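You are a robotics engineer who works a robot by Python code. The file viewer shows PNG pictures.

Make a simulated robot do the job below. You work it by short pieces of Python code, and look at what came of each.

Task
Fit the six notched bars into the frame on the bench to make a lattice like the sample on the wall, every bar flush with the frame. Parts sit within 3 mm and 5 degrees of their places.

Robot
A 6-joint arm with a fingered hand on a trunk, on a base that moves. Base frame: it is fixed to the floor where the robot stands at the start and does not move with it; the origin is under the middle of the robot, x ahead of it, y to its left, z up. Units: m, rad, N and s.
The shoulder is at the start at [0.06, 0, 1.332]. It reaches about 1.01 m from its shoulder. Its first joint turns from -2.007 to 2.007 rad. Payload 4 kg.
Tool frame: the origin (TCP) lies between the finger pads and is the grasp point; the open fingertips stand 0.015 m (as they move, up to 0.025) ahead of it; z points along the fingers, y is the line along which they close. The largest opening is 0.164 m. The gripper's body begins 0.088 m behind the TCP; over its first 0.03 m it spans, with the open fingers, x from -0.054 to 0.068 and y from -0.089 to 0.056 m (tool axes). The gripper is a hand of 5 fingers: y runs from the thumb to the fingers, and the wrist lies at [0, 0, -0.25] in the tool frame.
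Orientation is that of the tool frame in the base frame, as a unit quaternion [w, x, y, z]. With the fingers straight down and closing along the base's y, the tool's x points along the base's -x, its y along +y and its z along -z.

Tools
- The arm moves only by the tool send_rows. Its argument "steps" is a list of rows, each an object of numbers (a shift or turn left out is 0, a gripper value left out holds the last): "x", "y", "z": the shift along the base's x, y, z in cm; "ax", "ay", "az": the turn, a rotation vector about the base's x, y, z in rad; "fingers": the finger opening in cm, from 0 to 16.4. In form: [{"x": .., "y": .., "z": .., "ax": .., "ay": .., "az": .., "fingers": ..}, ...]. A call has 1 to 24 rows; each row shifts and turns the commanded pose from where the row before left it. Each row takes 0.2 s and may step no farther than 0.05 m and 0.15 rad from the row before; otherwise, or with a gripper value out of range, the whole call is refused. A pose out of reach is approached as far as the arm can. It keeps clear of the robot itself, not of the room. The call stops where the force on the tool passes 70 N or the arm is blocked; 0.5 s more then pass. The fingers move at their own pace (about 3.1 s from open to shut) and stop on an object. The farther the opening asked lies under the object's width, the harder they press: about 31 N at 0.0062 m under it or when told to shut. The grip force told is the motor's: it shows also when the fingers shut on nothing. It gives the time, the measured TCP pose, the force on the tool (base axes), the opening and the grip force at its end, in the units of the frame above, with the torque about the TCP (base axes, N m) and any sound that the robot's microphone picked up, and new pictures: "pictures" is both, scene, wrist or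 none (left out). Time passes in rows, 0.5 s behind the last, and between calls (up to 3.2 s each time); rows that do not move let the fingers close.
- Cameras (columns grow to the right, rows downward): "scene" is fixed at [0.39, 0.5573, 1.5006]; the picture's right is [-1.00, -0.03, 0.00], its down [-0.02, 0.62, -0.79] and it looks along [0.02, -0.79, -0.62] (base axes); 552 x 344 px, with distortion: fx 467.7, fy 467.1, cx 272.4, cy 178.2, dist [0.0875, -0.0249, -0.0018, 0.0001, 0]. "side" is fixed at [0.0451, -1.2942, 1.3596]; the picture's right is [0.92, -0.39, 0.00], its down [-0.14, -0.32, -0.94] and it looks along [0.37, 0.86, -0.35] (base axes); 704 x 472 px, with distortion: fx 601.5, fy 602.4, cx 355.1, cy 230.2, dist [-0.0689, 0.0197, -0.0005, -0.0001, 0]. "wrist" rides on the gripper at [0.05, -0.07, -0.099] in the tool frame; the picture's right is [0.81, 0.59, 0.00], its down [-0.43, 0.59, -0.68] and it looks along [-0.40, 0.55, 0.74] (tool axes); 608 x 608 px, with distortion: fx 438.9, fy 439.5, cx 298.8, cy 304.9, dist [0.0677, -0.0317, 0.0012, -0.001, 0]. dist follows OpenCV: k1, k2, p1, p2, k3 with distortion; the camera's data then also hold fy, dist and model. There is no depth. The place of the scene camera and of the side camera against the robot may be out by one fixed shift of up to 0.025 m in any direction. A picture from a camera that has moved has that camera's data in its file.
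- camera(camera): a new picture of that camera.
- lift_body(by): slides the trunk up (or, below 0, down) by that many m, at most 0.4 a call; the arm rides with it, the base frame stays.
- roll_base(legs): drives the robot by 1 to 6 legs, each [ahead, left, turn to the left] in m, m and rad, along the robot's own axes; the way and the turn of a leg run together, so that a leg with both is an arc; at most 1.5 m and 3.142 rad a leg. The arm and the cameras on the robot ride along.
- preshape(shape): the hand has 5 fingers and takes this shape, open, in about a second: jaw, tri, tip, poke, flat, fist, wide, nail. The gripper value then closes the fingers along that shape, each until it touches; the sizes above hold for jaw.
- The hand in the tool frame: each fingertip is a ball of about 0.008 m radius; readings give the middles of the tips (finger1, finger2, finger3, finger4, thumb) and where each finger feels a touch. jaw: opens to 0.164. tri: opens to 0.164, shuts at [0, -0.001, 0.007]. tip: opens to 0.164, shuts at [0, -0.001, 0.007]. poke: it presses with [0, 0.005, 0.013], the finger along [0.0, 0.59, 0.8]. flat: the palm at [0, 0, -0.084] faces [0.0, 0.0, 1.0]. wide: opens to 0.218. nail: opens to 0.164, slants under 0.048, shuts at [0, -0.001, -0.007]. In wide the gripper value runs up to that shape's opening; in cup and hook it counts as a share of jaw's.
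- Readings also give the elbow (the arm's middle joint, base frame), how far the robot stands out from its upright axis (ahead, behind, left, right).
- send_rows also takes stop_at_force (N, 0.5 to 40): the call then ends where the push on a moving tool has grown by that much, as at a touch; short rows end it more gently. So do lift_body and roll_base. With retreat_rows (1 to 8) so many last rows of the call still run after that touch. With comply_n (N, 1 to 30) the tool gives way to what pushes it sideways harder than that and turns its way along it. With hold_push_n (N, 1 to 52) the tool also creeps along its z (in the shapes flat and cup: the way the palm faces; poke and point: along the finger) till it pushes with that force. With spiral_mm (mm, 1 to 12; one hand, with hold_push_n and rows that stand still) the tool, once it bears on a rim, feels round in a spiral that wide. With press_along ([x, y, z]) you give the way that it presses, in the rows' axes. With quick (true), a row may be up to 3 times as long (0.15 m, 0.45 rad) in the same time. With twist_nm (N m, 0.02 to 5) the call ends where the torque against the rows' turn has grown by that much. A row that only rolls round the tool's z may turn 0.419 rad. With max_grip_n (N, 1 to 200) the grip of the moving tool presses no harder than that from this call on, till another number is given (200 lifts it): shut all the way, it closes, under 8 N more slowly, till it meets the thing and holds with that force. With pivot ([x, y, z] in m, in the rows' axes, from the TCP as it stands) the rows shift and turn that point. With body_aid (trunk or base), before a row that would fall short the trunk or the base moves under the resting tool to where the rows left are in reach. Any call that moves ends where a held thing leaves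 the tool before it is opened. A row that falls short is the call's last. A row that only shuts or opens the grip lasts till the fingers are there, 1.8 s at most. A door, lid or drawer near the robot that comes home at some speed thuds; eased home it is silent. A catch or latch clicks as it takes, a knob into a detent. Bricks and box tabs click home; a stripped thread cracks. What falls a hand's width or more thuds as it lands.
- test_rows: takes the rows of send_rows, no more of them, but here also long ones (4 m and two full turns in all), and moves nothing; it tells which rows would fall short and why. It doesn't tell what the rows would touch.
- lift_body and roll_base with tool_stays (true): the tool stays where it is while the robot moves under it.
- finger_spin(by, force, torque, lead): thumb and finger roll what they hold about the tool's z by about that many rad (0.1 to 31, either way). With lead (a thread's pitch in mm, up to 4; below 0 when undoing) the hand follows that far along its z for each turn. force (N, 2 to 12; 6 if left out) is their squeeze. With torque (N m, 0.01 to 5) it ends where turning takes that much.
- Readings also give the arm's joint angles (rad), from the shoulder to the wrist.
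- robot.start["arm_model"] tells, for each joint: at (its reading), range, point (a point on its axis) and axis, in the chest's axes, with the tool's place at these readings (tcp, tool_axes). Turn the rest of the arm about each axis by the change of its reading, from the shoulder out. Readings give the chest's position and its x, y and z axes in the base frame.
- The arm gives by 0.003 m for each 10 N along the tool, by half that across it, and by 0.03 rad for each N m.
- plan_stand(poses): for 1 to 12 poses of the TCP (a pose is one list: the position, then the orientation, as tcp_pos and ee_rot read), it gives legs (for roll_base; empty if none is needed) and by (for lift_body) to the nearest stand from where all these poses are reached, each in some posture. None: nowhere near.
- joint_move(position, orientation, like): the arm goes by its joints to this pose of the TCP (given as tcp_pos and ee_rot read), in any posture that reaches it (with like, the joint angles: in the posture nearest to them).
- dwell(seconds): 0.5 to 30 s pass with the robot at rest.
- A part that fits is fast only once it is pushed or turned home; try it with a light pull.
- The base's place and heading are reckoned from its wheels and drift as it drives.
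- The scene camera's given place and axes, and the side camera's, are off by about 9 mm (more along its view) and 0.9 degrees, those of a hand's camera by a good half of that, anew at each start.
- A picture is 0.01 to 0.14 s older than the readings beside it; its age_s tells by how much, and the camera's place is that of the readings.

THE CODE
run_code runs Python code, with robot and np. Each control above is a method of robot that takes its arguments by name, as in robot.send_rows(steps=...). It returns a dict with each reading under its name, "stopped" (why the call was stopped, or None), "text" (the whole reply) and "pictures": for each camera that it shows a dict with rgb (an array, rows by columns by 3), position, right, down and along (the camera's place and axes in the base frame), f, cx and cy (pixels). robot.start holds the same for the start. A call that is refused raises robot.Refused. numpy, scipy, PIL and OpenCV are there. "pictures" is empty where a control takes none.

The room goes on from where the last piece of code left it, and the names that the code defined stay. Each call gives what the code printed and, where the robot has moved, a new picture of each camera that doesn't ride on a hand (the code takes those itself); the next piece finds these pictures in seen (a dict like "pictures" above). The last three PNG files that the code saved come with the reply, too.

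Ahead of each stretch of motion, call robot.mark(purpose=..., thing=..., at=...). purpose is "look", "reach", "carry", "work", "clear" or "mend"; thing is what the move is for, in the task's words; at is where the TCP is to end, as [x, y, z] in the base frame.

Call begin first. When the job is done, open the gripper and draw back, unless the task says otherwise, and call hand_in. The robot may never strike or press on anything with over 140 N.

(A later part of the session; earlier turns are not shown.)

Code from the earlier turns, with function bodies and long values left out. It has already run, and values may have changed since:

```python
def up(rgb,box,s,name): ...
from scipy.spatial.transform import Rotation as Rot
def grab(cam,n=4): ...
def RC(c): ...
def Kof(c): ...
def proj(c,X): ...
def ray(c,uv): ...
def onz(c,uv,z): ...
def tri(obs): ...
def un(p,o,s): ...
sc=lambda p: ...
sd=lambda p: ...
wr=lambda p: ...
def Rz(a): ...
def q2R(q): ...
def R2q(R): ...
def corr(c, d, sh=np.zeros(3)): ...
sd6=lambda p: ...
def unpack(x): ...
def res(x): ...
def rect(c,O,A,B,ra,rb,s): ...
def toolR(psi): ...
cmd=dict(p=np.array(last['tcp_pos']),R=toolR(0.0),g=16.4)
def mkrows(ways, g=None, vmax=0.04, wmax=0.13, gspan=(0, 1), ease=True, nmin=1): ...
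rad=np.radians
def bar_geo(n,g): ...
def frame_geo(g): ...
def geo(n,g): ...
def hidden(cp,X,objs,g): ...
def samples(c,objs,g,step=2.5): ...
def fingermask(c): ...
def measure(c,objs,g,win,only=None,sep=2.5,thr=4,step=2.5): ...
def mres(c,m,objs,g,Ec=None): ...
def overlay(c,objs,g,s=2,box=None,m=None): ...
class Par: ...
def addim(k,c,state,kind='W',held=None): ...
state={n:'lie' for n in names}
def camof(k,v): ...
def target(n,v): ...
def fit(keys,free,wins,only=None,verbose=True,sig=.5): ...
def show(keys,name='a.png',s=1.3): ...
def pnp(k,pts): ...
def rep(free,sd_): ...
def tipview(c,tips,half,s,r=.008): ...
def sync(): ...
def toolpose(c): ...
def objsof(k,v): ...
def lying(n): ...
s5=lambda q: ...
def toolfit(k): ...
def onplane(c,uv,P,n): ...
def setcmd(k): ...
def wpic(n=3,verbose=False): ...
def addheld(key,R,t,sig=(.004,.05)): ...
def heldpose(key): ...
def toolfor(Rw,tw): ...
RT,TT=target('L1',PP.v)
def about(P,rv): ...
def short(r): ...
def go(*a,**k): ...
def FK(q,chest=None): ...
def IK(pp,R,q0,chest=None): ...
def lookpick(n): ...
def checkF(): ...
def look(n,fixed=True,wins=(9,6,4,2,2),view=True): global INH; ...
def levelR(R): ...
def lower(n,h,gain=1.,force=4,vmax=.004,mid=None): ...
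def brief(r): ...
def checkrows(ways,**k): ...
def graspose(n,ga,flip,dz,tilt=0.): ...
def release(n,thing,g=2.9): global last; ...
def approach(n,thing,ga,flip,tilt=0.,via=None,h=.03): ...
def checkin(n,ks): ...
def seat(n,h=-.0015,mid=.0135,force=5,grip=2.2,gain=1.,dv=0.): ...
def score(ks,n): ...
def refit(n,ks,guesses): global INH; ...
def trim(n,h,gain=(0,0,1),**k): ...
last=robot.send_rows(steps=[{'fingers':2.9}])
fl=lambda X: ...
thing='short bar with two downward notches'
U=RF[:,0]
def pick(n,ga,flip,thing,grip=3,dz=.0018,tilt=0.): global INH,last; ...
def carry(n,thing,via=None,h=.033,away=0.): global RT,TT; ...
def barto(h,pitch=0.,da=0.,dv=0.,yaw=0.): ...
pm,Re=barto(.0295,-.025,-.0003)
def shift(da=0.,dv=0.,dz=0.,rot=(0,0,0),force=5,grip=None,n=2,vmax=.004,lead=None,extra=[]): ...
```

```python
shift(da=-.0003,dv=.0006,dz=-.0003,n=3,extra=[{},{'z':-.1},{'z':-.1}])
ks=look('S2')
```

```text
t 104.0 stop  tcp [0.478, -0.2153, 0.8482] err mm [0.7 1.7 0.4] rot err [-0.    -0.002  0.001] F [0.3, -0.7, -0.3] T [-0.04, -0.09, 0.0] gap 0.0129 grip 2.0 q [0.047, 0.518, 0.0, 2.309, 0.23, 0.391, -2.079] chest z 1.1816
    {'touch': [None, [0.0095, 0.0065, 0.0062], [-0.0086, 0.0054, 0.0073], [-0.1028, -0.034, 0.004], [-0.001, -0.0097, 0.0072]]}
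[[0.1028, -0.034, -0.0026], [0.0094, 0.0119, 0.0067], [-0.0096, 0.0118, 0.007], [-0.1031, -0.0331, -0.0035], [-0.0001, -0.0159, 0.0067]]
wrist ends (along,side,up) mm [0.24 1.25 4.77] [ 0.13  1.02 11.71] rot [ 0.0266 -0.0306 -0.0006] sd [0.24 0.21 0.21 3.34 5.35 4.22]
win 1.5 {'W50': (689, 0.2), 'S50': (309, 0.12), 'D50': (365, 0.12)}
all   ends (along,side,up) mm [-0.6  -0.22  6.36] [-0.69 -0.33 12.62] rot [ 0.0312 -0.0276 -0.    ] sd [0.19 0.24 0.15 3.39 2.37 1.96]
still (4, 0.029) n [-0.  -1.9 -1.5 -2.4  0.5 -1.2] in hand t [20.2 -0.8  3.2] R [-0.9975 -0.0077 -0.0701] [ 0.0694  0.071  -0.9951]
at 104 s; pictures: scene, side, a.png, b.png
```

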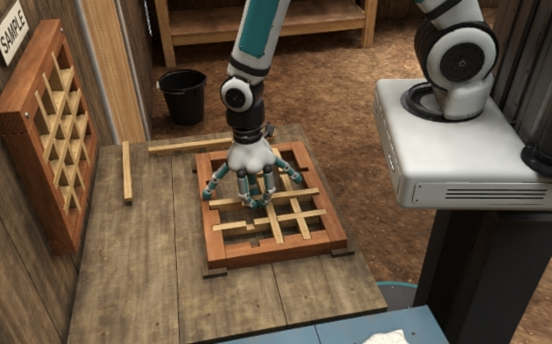

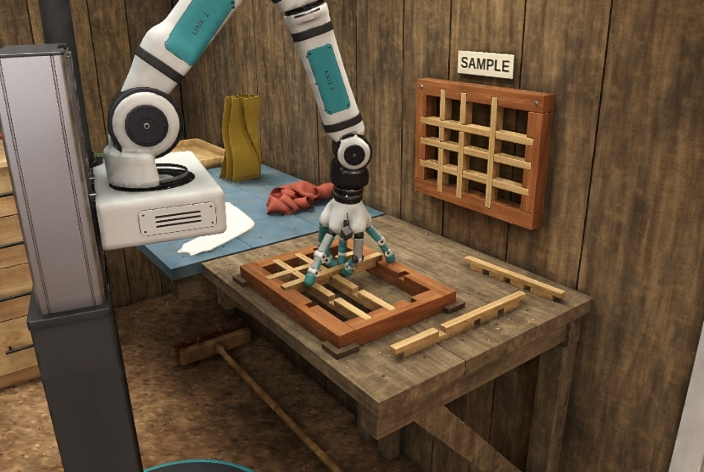

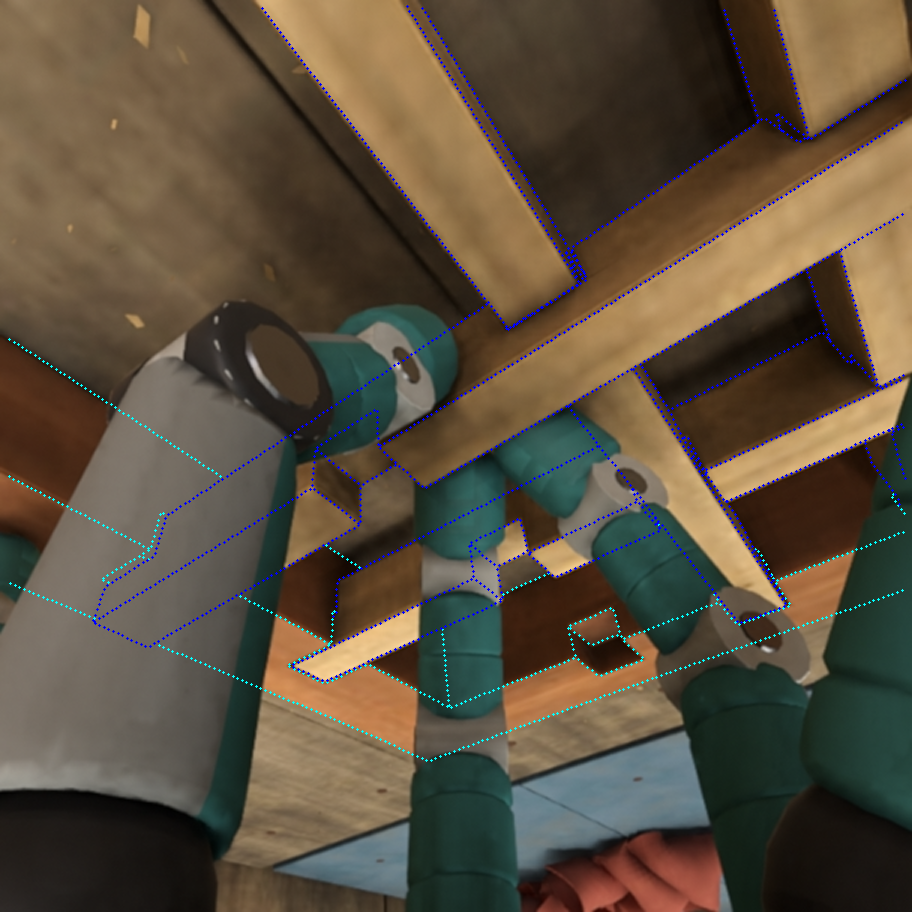

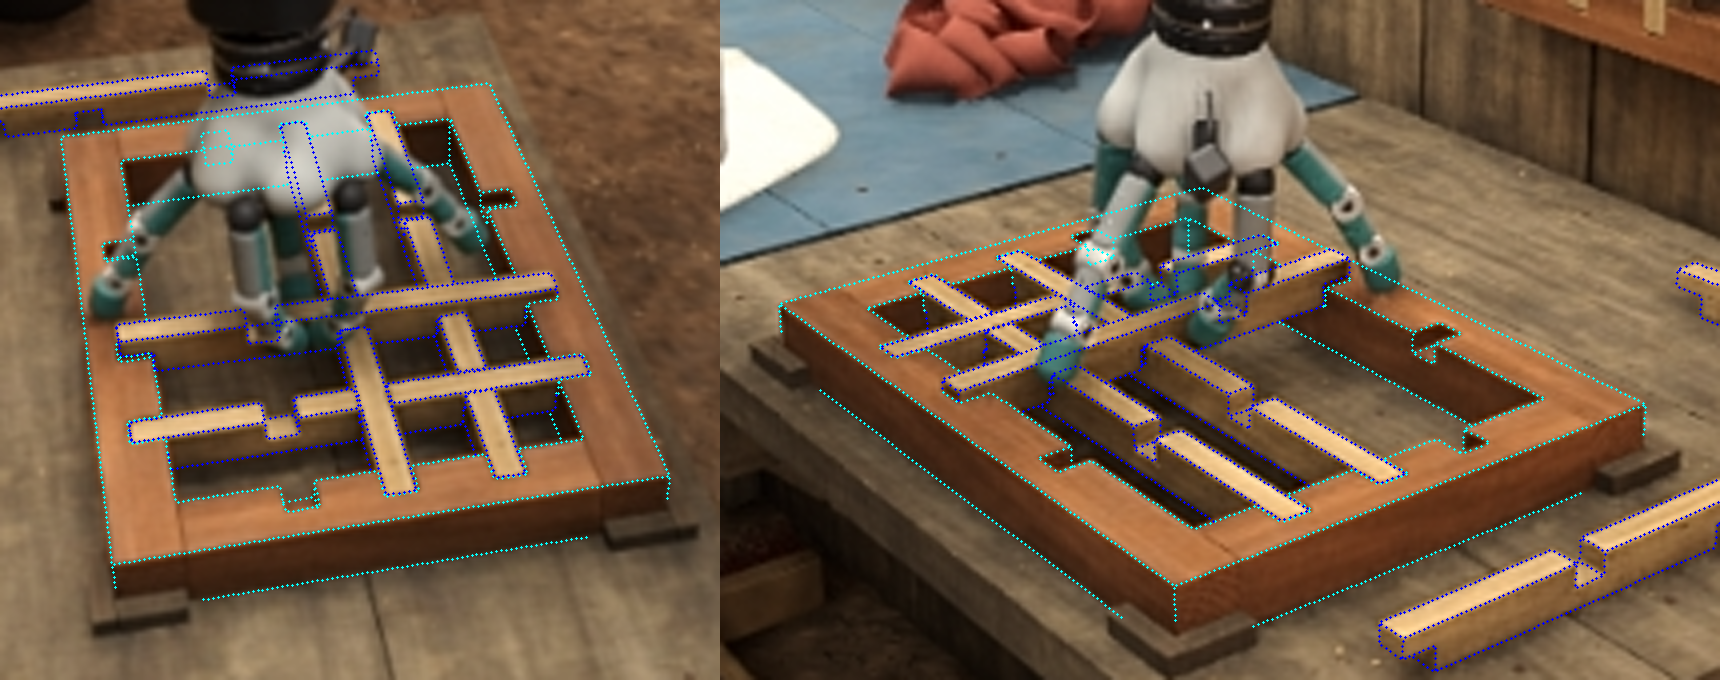

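```python
shift(da=.0002,dv=.0001,dz=-.005,rot=(0,-.035,0),lead=-.0015,grip=1.5,vmax=.0015,force=4)
ks=look('S2')
```

```text
t 105.7 stop stopped in row 5: the force on the tool changed by as much a tcp [0.4769, -0.2143, 0.8439] err mm [0.1 2.8 2.2] rot err [ 0.    -0.001  0.001] F [-0.4, -0.6, 0.8] T [-0.06, 0.01, -0.04] gap 0.0131 grip 1.5 q [0.054, 0.52, 0.0, 2.328, 0.29, 0.344, -2.143] chest z 1.1816
    {'touch': [None, [0.0089, 0.0055, 0.0076], [-0.0088, 0.0066, 0.0062], None, [0.0004, -0.0106, 0.0075]]}
t: 105.7
tcp_pos: [0.4769, -0.2143, 0.8439]
ee_rot: [-0.009, -0.123, 0.991, 0.05]
wrist_force: [-0.4, -0.6, 0.8]
wrist_torque: [-0.06, 0.01, -0.04]
finger_gap: 0.0131
grasp_force: 1.5
shape: tri
fingertips: [[0.1063, -0.0345, -0.0062], [0.0093, 0.0132, 0.0071], [-0.0088, 0.0125, 0.0072], [-0.1061, -0.0341, -0.0053], [-0.0001, -0.0159, 0.0067]]
touch: [-, [0.0089, 0.0055, 0.0076], [-0.0088, 0.0066, 0.0062], -, [0.0004, -0.0106, 0.0075]]
joint angles: [0.054, 0.52, 0.0, 2.328, 0.29, 0.344, -2.143]
elbow: [0.3293, -0.231, 1.4666]
joints allow a turn about the tool's z of: [5.061, -0.873]
trunk travel left (down, up): [-0.71, 0.28]
robot x, y, heading: [0.061, -0.223, 0.002]
stands out: [0.539, 0.333, 0.312, 0.313]
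chest position: [0.0624, -0.2191, 1.1816]
chest axes: [[1.0, 0.0013, -0.0011], [-0.0013, 1.0, -0.0008], [0.0011, 0.0008, 1.0]]
stopped in row 5: the force on the tool changed by as much as was asked; the commanded pose now lies on the row's line, as far along as the tool got
[[0.1063, -0.0345, -0.0062], [0.0093, 0.0132, 0.0071], [-0.0088, 0.0125, 0.0072], [-0.1061, -0.0341, -0.0053], [-0.0001, -0.0159, 0.0067]]
wrist ends (along,side,up) mm [ 0.4   2.22 -1.53] [ 0.05  0.91 10.89] rot [ 0.0106 -0.0549 -0.0055] sd [0.16 0.15 0.16 3.27 4.34 3.55]
win 1.5 {'W51': (700, 0.18), 'S51': (295, 0.13), 'D51': (361, 0.12)}
all   ends (along,side,up) mm [-0.23  0.79 -0.2 ] [-0.54 -0.15 11.45] rot [ 0.0142 -0.0514 -0.0038] sd [0.2  0.26 0.17 3.45 2.71 2.31]
still (4, 0.031) n [-0.9 -1.3 -1.  -0.7  1.4 -0.4] in hand t [20.3 -0.   2.6] R [-0.998  -0.0117 -0.0617] [ 0.0605  0.0875 -0.9943]
at 106 s; pictures: scene, side, a.png, b.png
```

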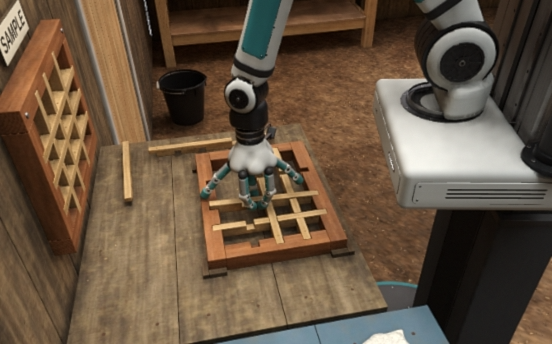

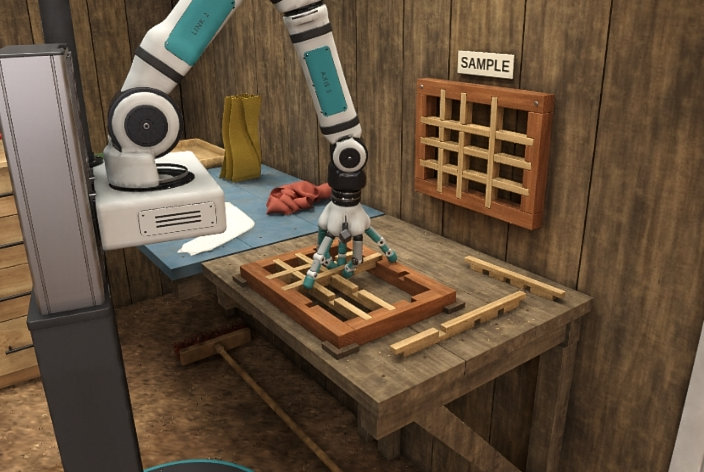

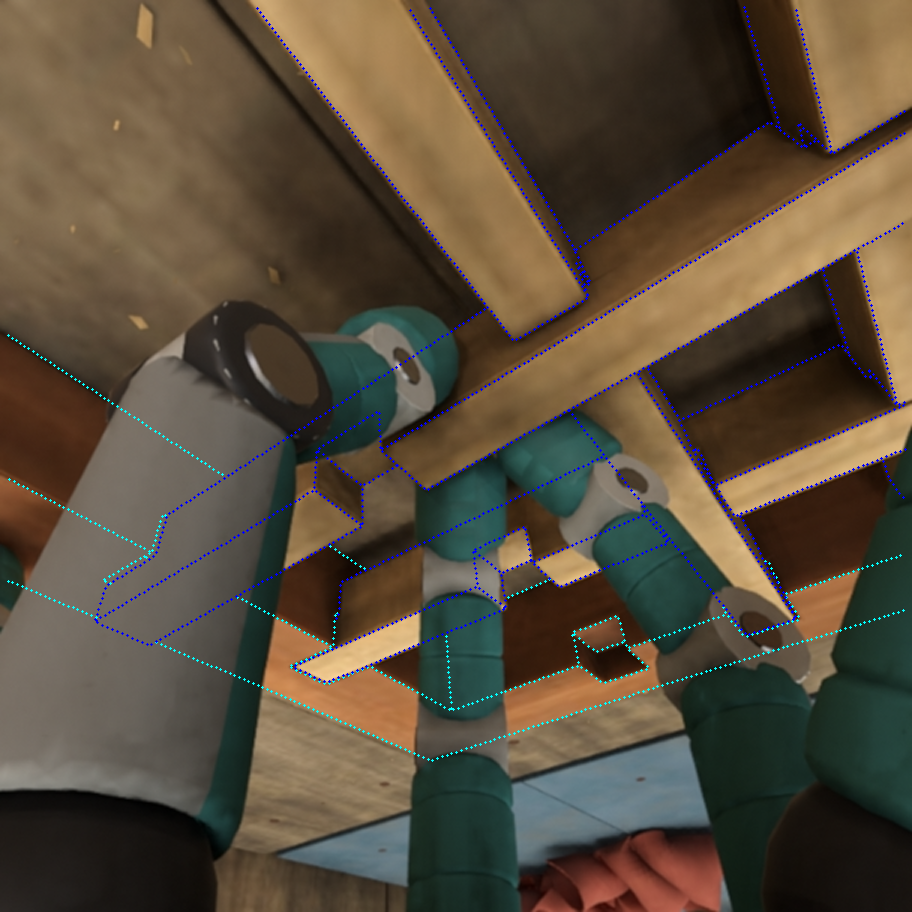

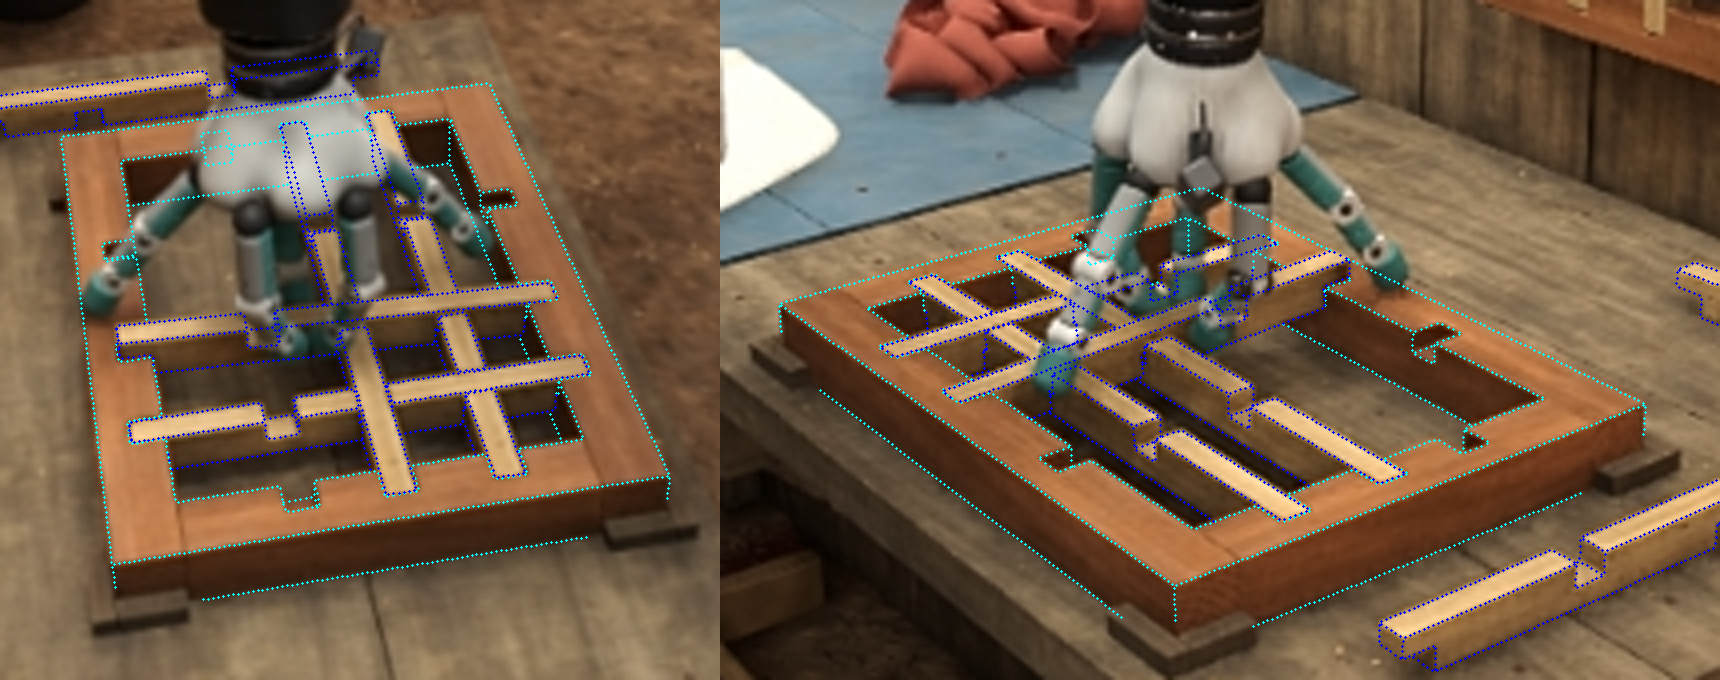

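```python
shift(dv=-.0002,dz=-.0025,n=3,force=6,vmax=.001)
ks=look('S2')
```

```text
t 106.8 stop  tcp [0.4764, -0.2145, 0.8408] err mm [-0.5  3.   0.4] rot err [ 0.001 -0.003  0.002] F [-0.8, -1.1, 1.8] T [-0.02, -0.1, -0.01] gap 0.0131 grip 1.7 q [0.052, 0.527, 0.0, 2.327, 0.297, 0.335, -2.15] chest z 1.1816
    {'touch': [None, [0.0097, 0.0063, 0.0074], [-0.0079, 0.0055, 0.006], [-0.1072, -0.0363, 0.0005], [-0.0002, -0.0102, 0.008]]}
[[0.1063, -0.0345, -0.0062], [0.0093, 0.0132, 0.0071], [-0.0088, 0.0125, 0.0072], [-0.1066, -0.0358, -0.0061], [-0.0001, -0.0159, 0.0067]]
wrist ends (along,side,up) mm [ 0.04  2.86 -2.15] [-0.2 -0.1  8. ] rot [ 0.0278 -0.045  -0.0124] sd [0.15 0.16 0.17 3.36 4.3  3.33]
win 1.5 {'W52': (694, 0.26), 'S52': (298, 0.13), 'D52': (357, 0.12)}
all   ends (along,side,up) mm [-0.16  0.78 -0.03] [-0.29 -0.28  7.5 ] rot [ 0.032  -0.0333 -0.0041] sd [0.2  0.26 0.17 3.48 2.75 2.27]
still (4, 0.023) n [-0.1 -0.5 -1.3 -1.1 -2.2 -1.6] in hand t [20.5 -0.6  1.9] R [-0.999  -0.0153 -0.0421] [ 0.0409  0.0694 -0.9968]
at 107 s; pictures: scene, side, a.png, b.png
```

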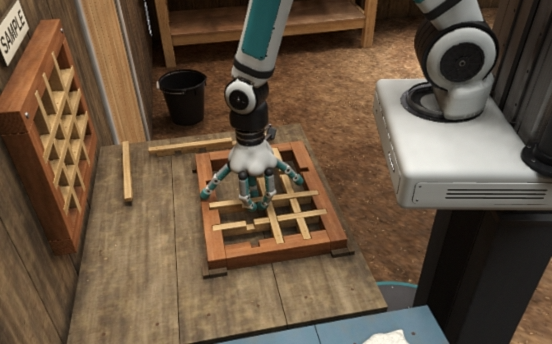

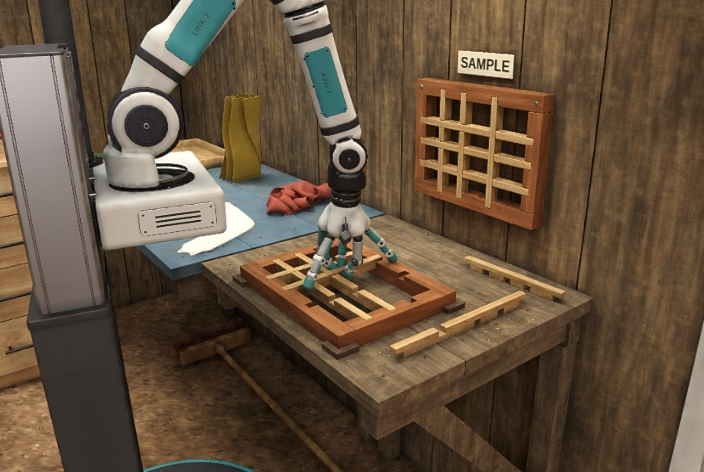

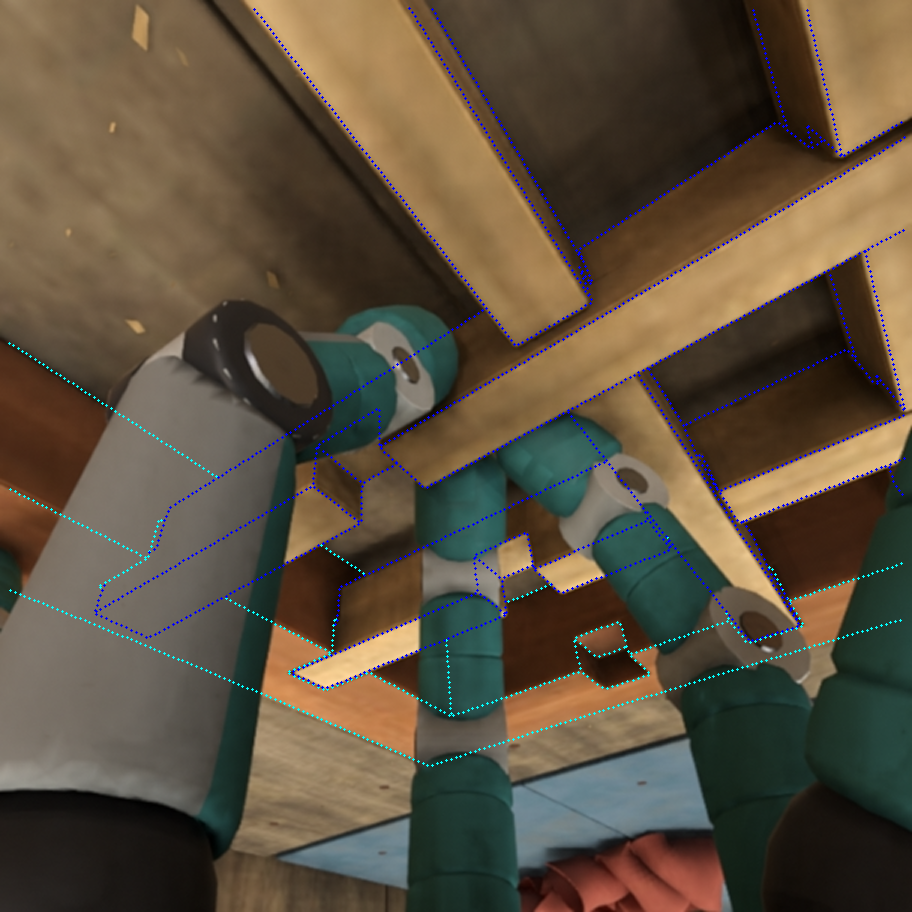

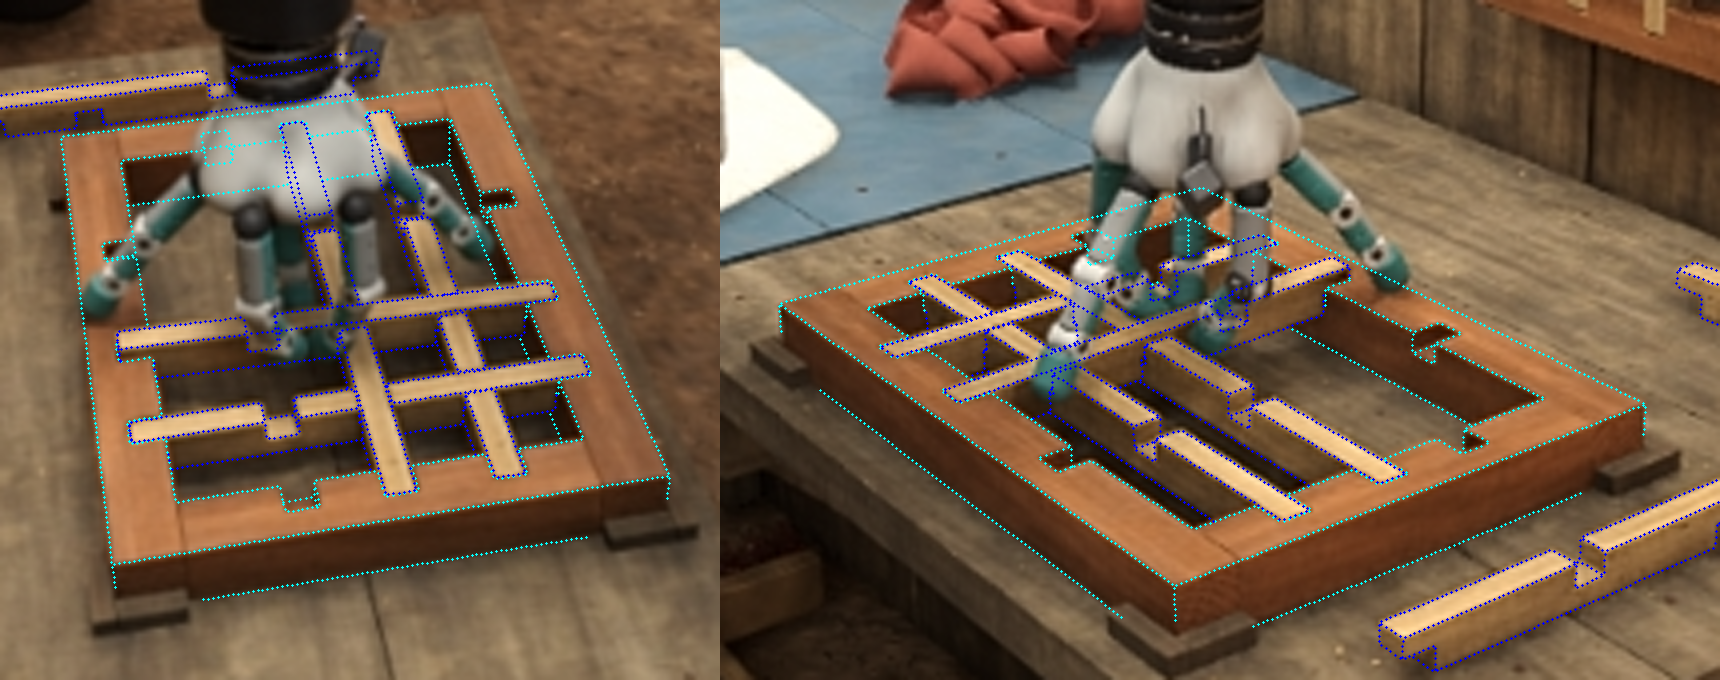

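```python
robot.mark(purpose='clear',thing=thing,at=[float(x) for x in cmd['p']+[0,0,.03]])
last=robot.send_rows(steps=[{'fingers':2.4}]); cmd['g']=2.4; brief(last)
ks=look('S2',view=False); refit('S2',ks,[(0,0),(0,.004),(0,.007)])
```

```text
t 108.3 stop  tcp [0.4766, -0.2144, 0.841] err mm [-0.5  2.2  0.6] rot err [ 0.001 -0.001  0.001] F [1.6, 0.3, 1.0] T [0.02, -0.08, 0.0] gap 0.0234 grip 0.1 q [0.052, 0.525, 0.0, 2.328, 0.298, 0.335, -2.15] chest z 1.1816
    {'mean force': [0.04, -0.48, 1.44], 'touch': [None, [0.0202, 0.0189, 0.0088], None, [-0.1074, -0.036, 0.0009], None]}
wrist ends (along,side,up) mm [ 0.22  2.86 -2.4 ] [0.19 0.43 0.33] rot [-0.0002 -0.012  -0.0108] sd [0.14 0.13 0.14 3.12 3.83 3.09]
win 1.5 {'W53': (710, 0.22), 'S53': (286, 0.13), 'D53': (351, 0.12)}
all   ends (along,side,up) mm [-0.04  1.18 -0.7 ] [-0.04  0.04  0.1 ] rot [ 0.0029 -0.0035 -0.005 ] sd [0.21 0.27 0.19 3.26 2.72 2.3 ]
still (4, 0.029) n [-0.2 -0.5 -1.2 -1.2 -2.2 -1.6] in hand t [20.6 -0.8  6.2] R [-0.9998 -0.0183 -0.012 ] [ 0.0101  0.098  -0.9951]
(0, 0) 361.6
(0, 0.004) 365.4
(0, 0.007) 357.6
ends (along,side,up) mm [ 0.04  1.17 -0.78] [ 0.04  0.07 -0.04] rot [ 0.0021 -0.0033 -0.0048]
in hand [20.5 -0.7  6.4] [-0.9998 -0.0181 -0.0119] [ 0.01    0.0988 -0.9951]
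at 108 s; pictures: scene, side, a.png, b.png
```

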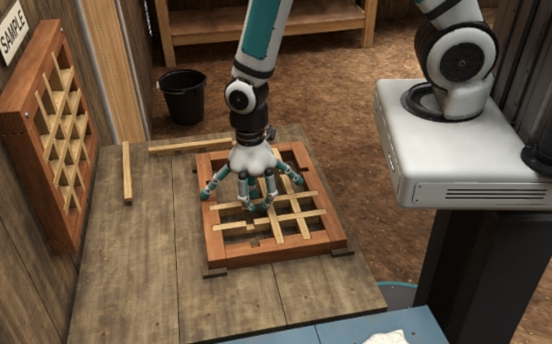

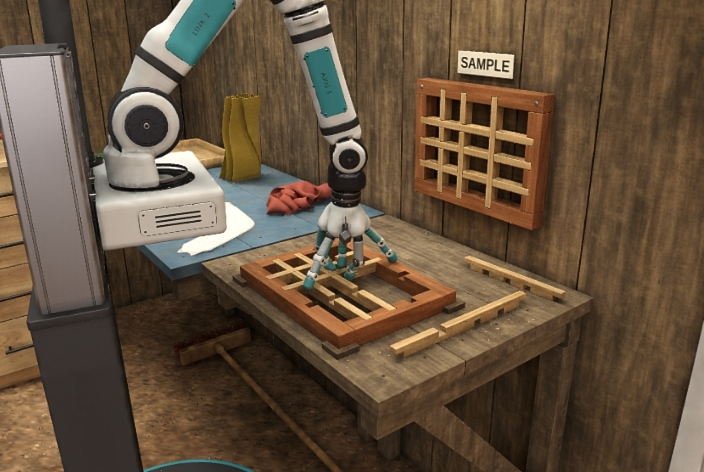

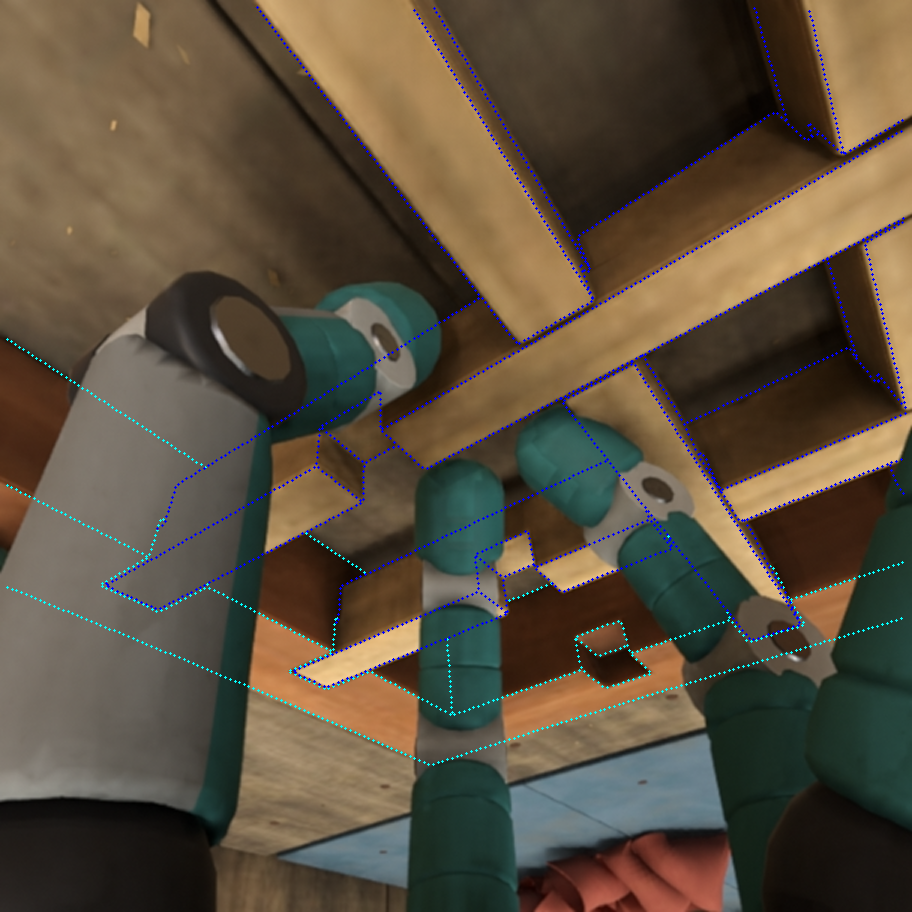

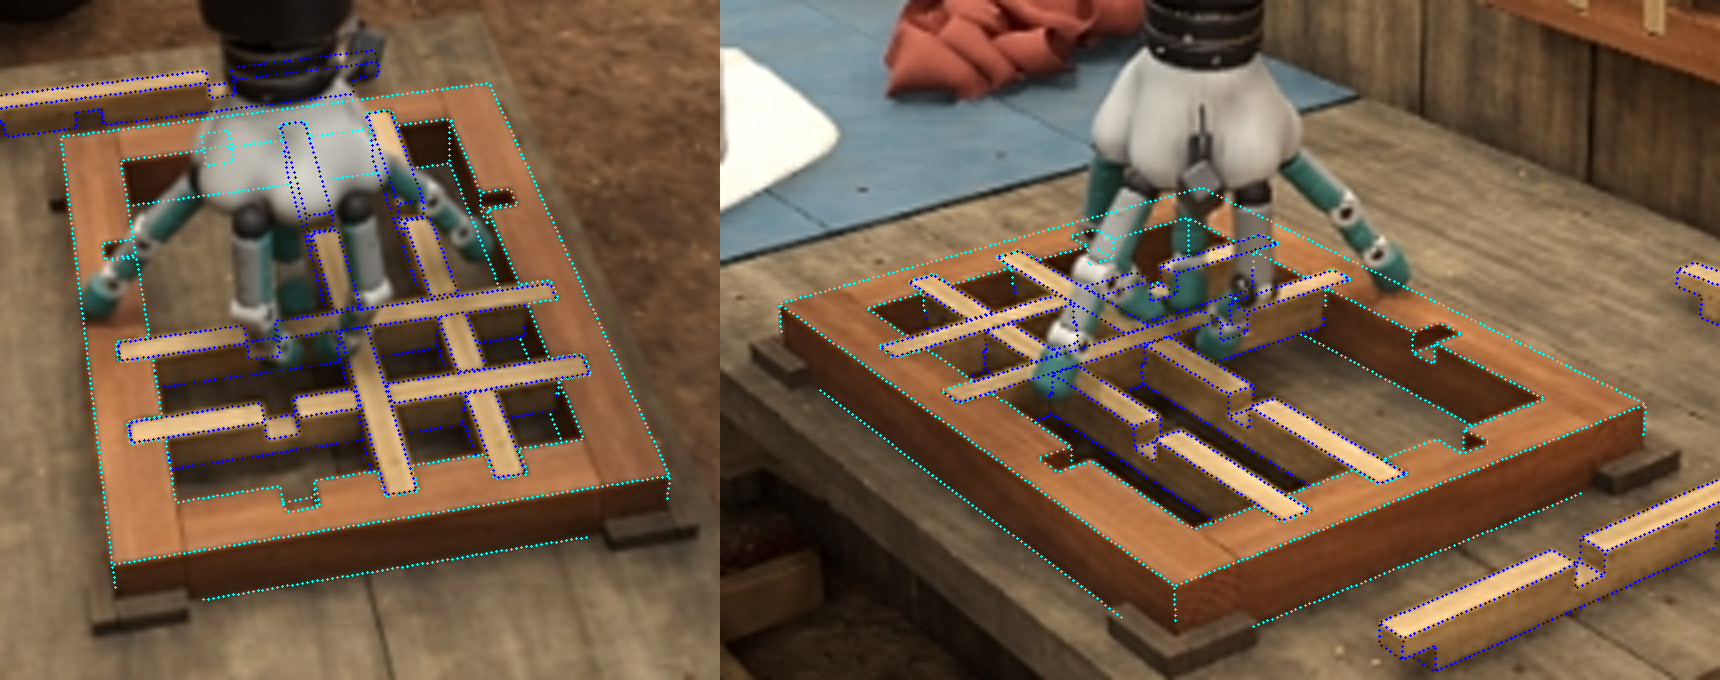

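```python
state['S2']='in'
go([(cmd['p']+U*.002+[0,0,.004],cmd['R']),(cmd['p']+U*.003+[0,0,.03],cmd['R'])],vmax=.015,ease=False)
thing='long bar with two downward notches'
pg,Rg=graspose('L3',-.002,True,.002)
robot.mark(purpose='reach',thing=thing,at=[float(x) for x in pg])
a=cmd['p']; ways=[(a+(pg-a)*[.3,.3,0]+[0,0,.028],toolR(rad(-45))),(a+(pg-a)*[.62,.62,0]+[0,0,.028],toolR(rad(-108))),(pg+[-.008,.018,.058],toolR(rad(-163))),(pg+[0,0,.03],Rg)]
rows=mkrows(ways,wmax=.145); print(len(rows)); print(robot.test_rows(steps=rows[:24])['text'])
go(ways,g=3.0,gspan=(0,.15),wmax=.145)
k=lookpick('L3')
ks=checkF()
for n in('L1','S1','L2','S2'): checkin(n,ks)
```

```text
t 109.4 stop  tcp [0.4793, -0.214, 0.8709] err mm [-1.   1.9  0.2] rot err [ 0.002  0.003 -0.003] F [-0.6, 0.0, 0.3] T [-0.02, 0.02, 0.0] gap 0.0239 grip 0.1 q [0.051, 0.44, 0.0, 2.339, 0.244, 0.41, -2.093] chest z 1.1816
24
every row is in reach
fingertips at the last pose, as now bent (base frame): [[0.709, -0.416, 0.865], [0.624, -0.49, 0.848], [0.6, -0.496, 0.848], [0.491, -0.467, 0.865], [0.604, -0.457, 0.848]]
t 115.4 stop  tcp [0.6082, -0.4756, 0.8545] err mm [-0.   2.6 -0.4] rot err [ 0.001  0.006 -0.004] F [-1.2, 0.5, -0.4] T [-0.02, -0.01, -0.03] gap 0.031 grip 0.1 q [0.483, 0.777, 0.0, 1.721, -0.002, 0.648, 0.86] chest z 1.181
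win 3 {'W54': (622, 0.29)}
win 2 {'W54': (624, 0.3)}
still (4, 0.021) n [-0.7 -0.5 -0.8 -0.3  1.1 -0. ] L3 [ 0.6093 -0.4757  0.2316] was [ 0.6097 -0.4758  0.2324]
tips in bar frame [[ 111.4   36.5   41.3]
 [  14.2  -17.8   23.8]
 [ -15.2  -18.    24.4]
 [-112.9   37.8   42. ]
 [   0.4   22.8   23.8]]
frame shift [-0.07  0.04 -0.    0.17]
L1 seated: ends [array([-0.22, -0.35,  0.25]), array([-0.22, -0.45, -0.03])] rot [-0.02   0.001 -0.   ]
S1 seated: ends [array([0.33, 0.13, 0.1 ]), array([0.33, 0.59, 0.39])] rot [-0.005 -0.001  0.002]
L2 seated: ends [array([-0.15,  0.85,  0.33]), array([-0.15,  0.77,  0.39])] rot [-0.024 -0.    -0.   ]
S2 seated: ends [array([0.3 , 0.01, 0.12]), array([0.3 , 0.52, 0.16])] rot [-0.007 -0.     0.002]
at 115 s; pictures: scene, side, a.png
```

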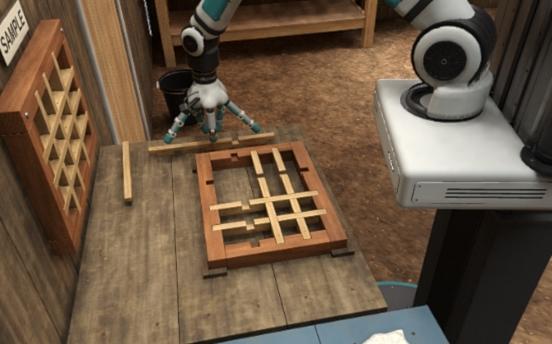

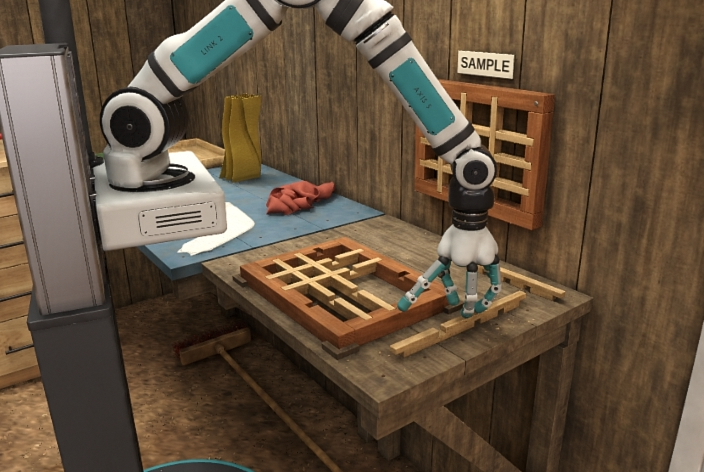

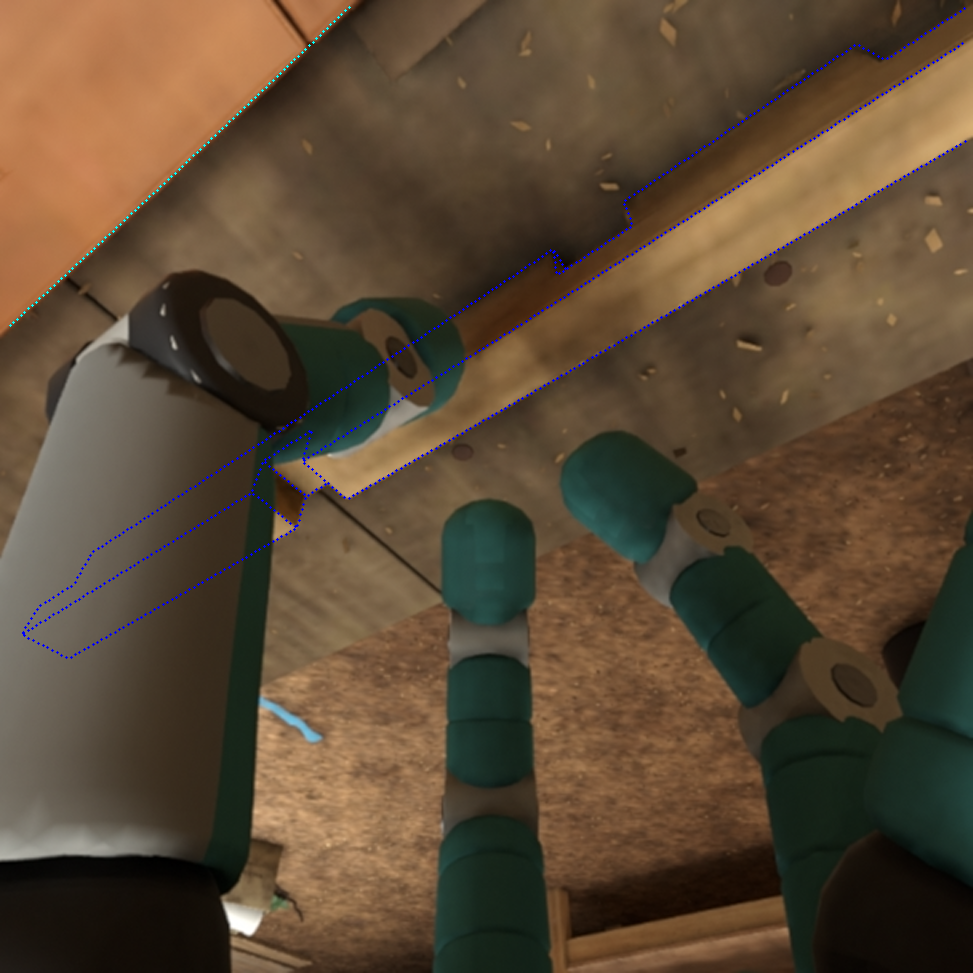

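```python
ks=pick('L3',-.002,True,thing,grip=4.5,dz=.002)
ks=carry('L3',thing,h=.032)
```

```text
t 117.0 stop  tcp [0.6066, -0.4794, 0.8267] err mm [-1.2 -1.2  1.8] rot err [ 0.    -0.004 -0.001] F [-0.8, -0.2, -0.6] T [0.02, 0.03, -0.01] gap 0.031 grip 0.0 q [0.49, 0.834, 0.0, 1.707, 0.005, 0.595, 0.846] chest z 1.181
t 118.6 stop  tcp [0.6063, -0.4793, 0.8266] err mm [-1.5 -1.1  1.7] rot err [ 0.    -0.002 -0.001] F [-0.7, -0.5, -0.3] T [-0.02, -0.02, -0.04] gap 0.0164 grip 3.9 q [0.49, 0.834, 0.0, 1.709, 0.005, 0.595, 0.846] chest z 1.181
    {'mean force': [0.14, 0.05, 0.01], 'touch': [None, [0.0096, 0.0065, 0.0063], [-0.0098, 0.0066, 0.0051], None, [-0.0002, -0.009, 0.0063]]}
[[0.1033, -0.0331, -0.0025], [0.0096, 0.0124, 0.0067], [-0.0086, 0.013, 0.0053], [-0.1038, -0.0341, -0.0013], [-0.0003, -0.0145, 0.0061]]
wrist ends (along,side,up) mm [-95.43 113.71 -14.06] [-412.03 -202.71  -12.13] rot [ 0.0079 -0.0175 -1.5712] sd [0.13 0.1  0.11 5.1  3.7  2.36]
still (4, 0.046) n [-0.9 -0.9 -0.8 -1.   0.4  0.6] in hand t [ 1.5 -0.2  3.2] R [ 1.     -0.0004 -0.0034] [-0.0034  0.014  -0.9999]
18 every row is in reach
t 123.3 stop  tcp [0.5075, -0.2431, 0.8721] err mm [-0.3 -0.4  2.1] rot err [-0.001  0.003 -0.003] F [0.7, 0.3, -0.4] T [0.0, 0.01, 0.0] gap 0.0163 grip 4.3 q [0.061, 0.459, 0.0, 2.29, 0.003, 0.379, -0.293] chest z 1.1815
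    {'touch': [None, [0.009, 0.0065, 0.0059], [-0.01, 0.0065, 0.006], None, [0.0002, -0.0087, 0.006]]}
[[0.0969, -0.0304, 0.0019], [0.0096, 0.0124, 0.0067], [-0.0109, 0.0124, 0.0051], [-0.0962, -0.031, 0.002], [-0.0003, -0.0149, 0.0071]]
wrist ends (along,side,up) mm [-0.61  2.41 33.4 ] [-0.62  1.41 31.73] rot [-0.0333  0.0053 -0.0031] sd [0.1  0.11 0.12 3.46 4.86 2.04]
win 1.5 {'W57': (696, 0.14), 'S57': (287, 0.12), 'D57': (332, 0.12)}
all   ends (along,side,up) mm [-0.53  2.75 34.17] [-0.56  0.73 30.68] rot [-0.0377  0.0111 -0.0062] sd [0.27 0.23 0.23 2.76 4.93 2.2 ]
still (4, 0.033) n [ 0.1 -1.3 -0.7 -2.1 -1.3  2.1] in hand t [ 1.7 -0.8  3.5] R [0.9999 0.0054 0.0087] [ 0.0088 -0.0249 -0.9997]
at 123 s; pictures: scene, side, a.png, b.png
```

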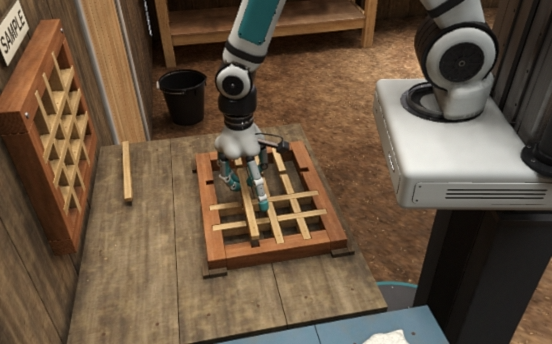

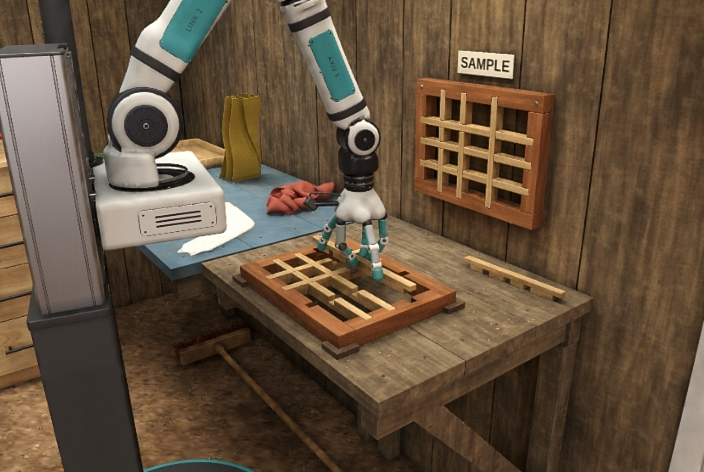

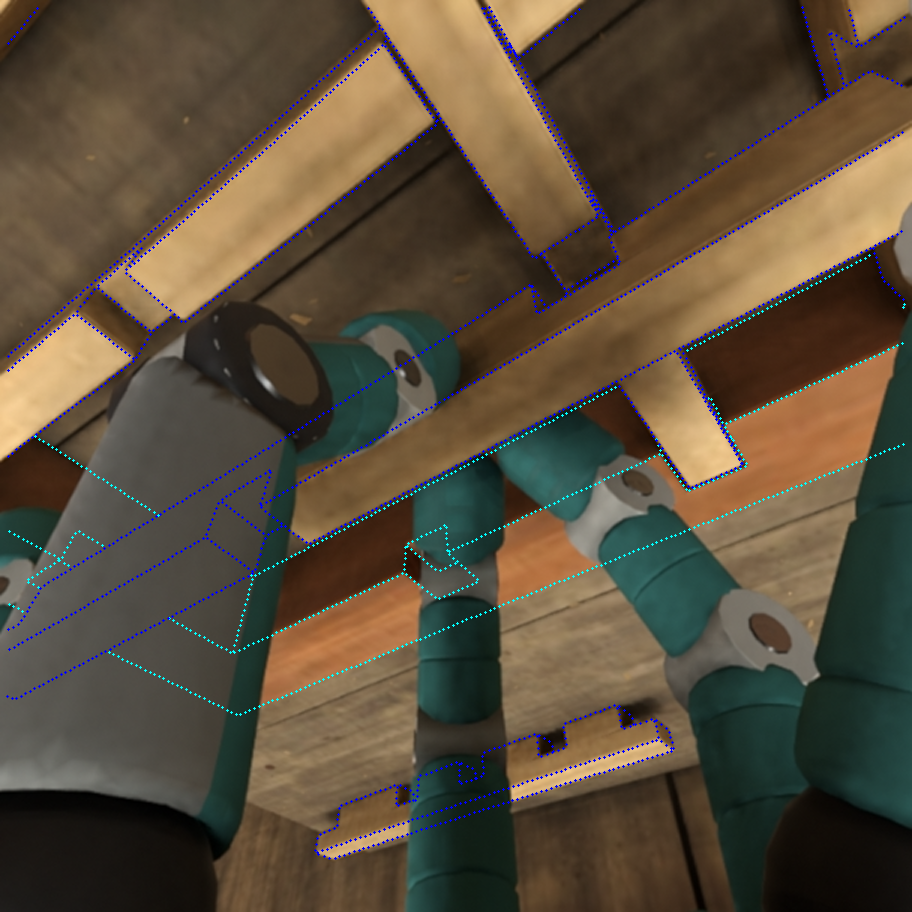

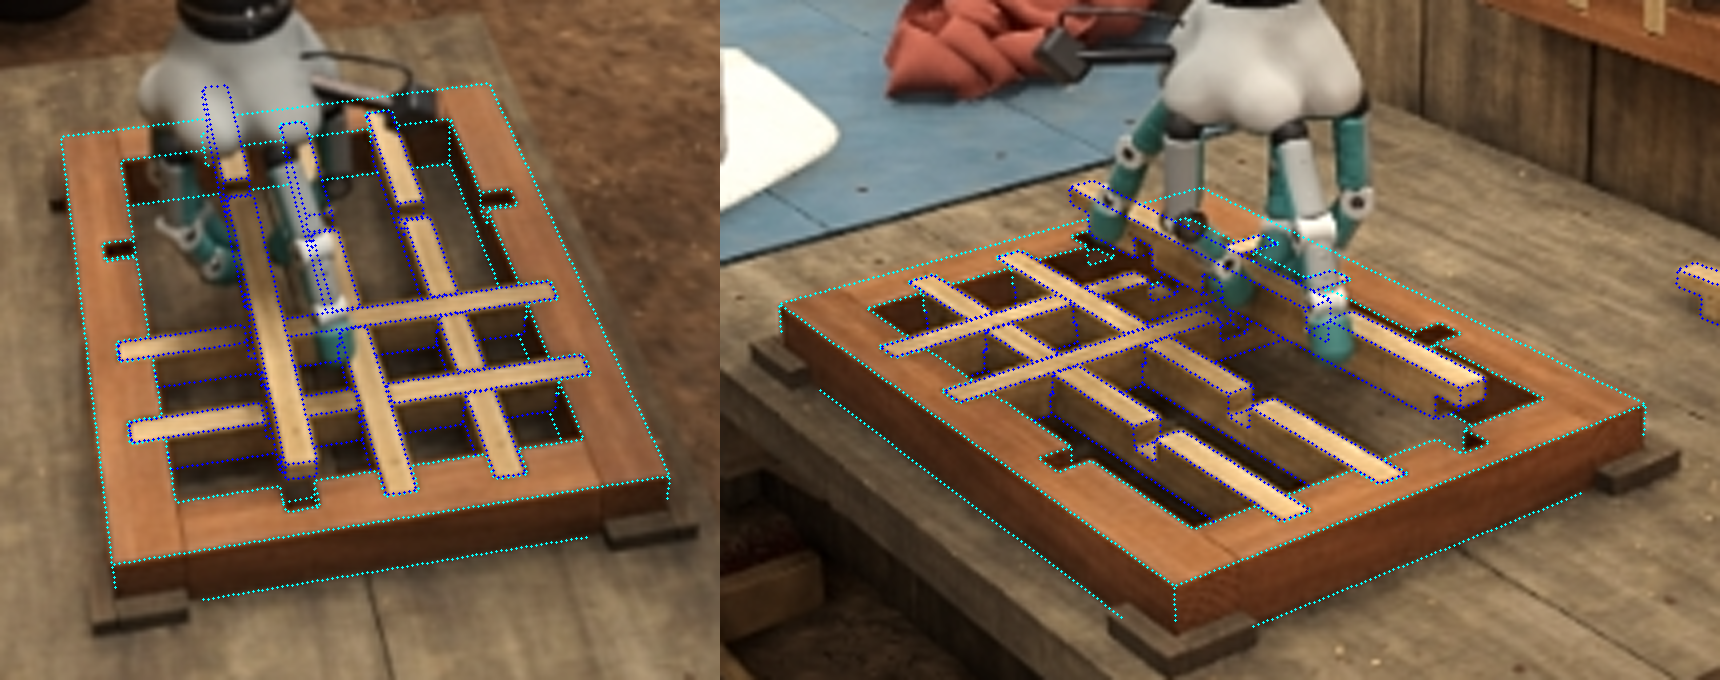

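```python
pm,Re=barto(.0285,-.012,0.0001,-.0001); pe,_=barto(.017,-.012,0.0001,-.0001)
go([(pm,Re),(pm+[0,0,-.003],Re),(pe,Re)],vmax=.003,wmax=.015,kw=dict(stop_at_force=4))
ks=look('L3')
```

```text
t 125.4 stop  tcp [0.5097, -0.2417, 0.8554] err mm [1.  1.  0.2] rot err [-0.003 -0.002 -0.002] F [0.4, -1.8, 0.0] T [0.03, -0.01, 0.04] gap 0.0157 grip 4.5 q [0.066, 0.522, 0.0, 2.243, 0.033, 0.403, -0.332] chest z 1.1815
    {'touch': [None, [0.0089, 0.0063, 0.0058], [-0.009, 0.0053, 0.0066], None, [-0.0008, -0.0087, 0.0064]]}
wrist ends (along,side,up) mm [ 1.45  2.19 14.06] [ 1.33 -2.23 21.56] rot [-0.0116 -0.0236 -0.0141] sd [0.13 0.3  0.13 6.67 3.66 4.21]
win 1.5 {'W58': (738, 0.19), 'S58': (284, 0.12), 'D58': (347, 0.11)}
all   ends (along,side,up) mm [ 0.67  0.54 12.05] [ 0.47 -1.11 23.28] rot [-0.0131 -0.0355 -0.0054] sd [0.24 0.21 0.21 2.83 3.84 2.23]
still (4, 0.022) n [ 0.2 -0.  -1.6 -0.4 -1.3  0.8] in hand t [ 1.7 -0.8  3.3] R [ 0.9998  0.011  -0.0155] [-0.0151 -0.0355 -0.9993]
at 125 s; pictures: scene, side, a.png, b.png
```

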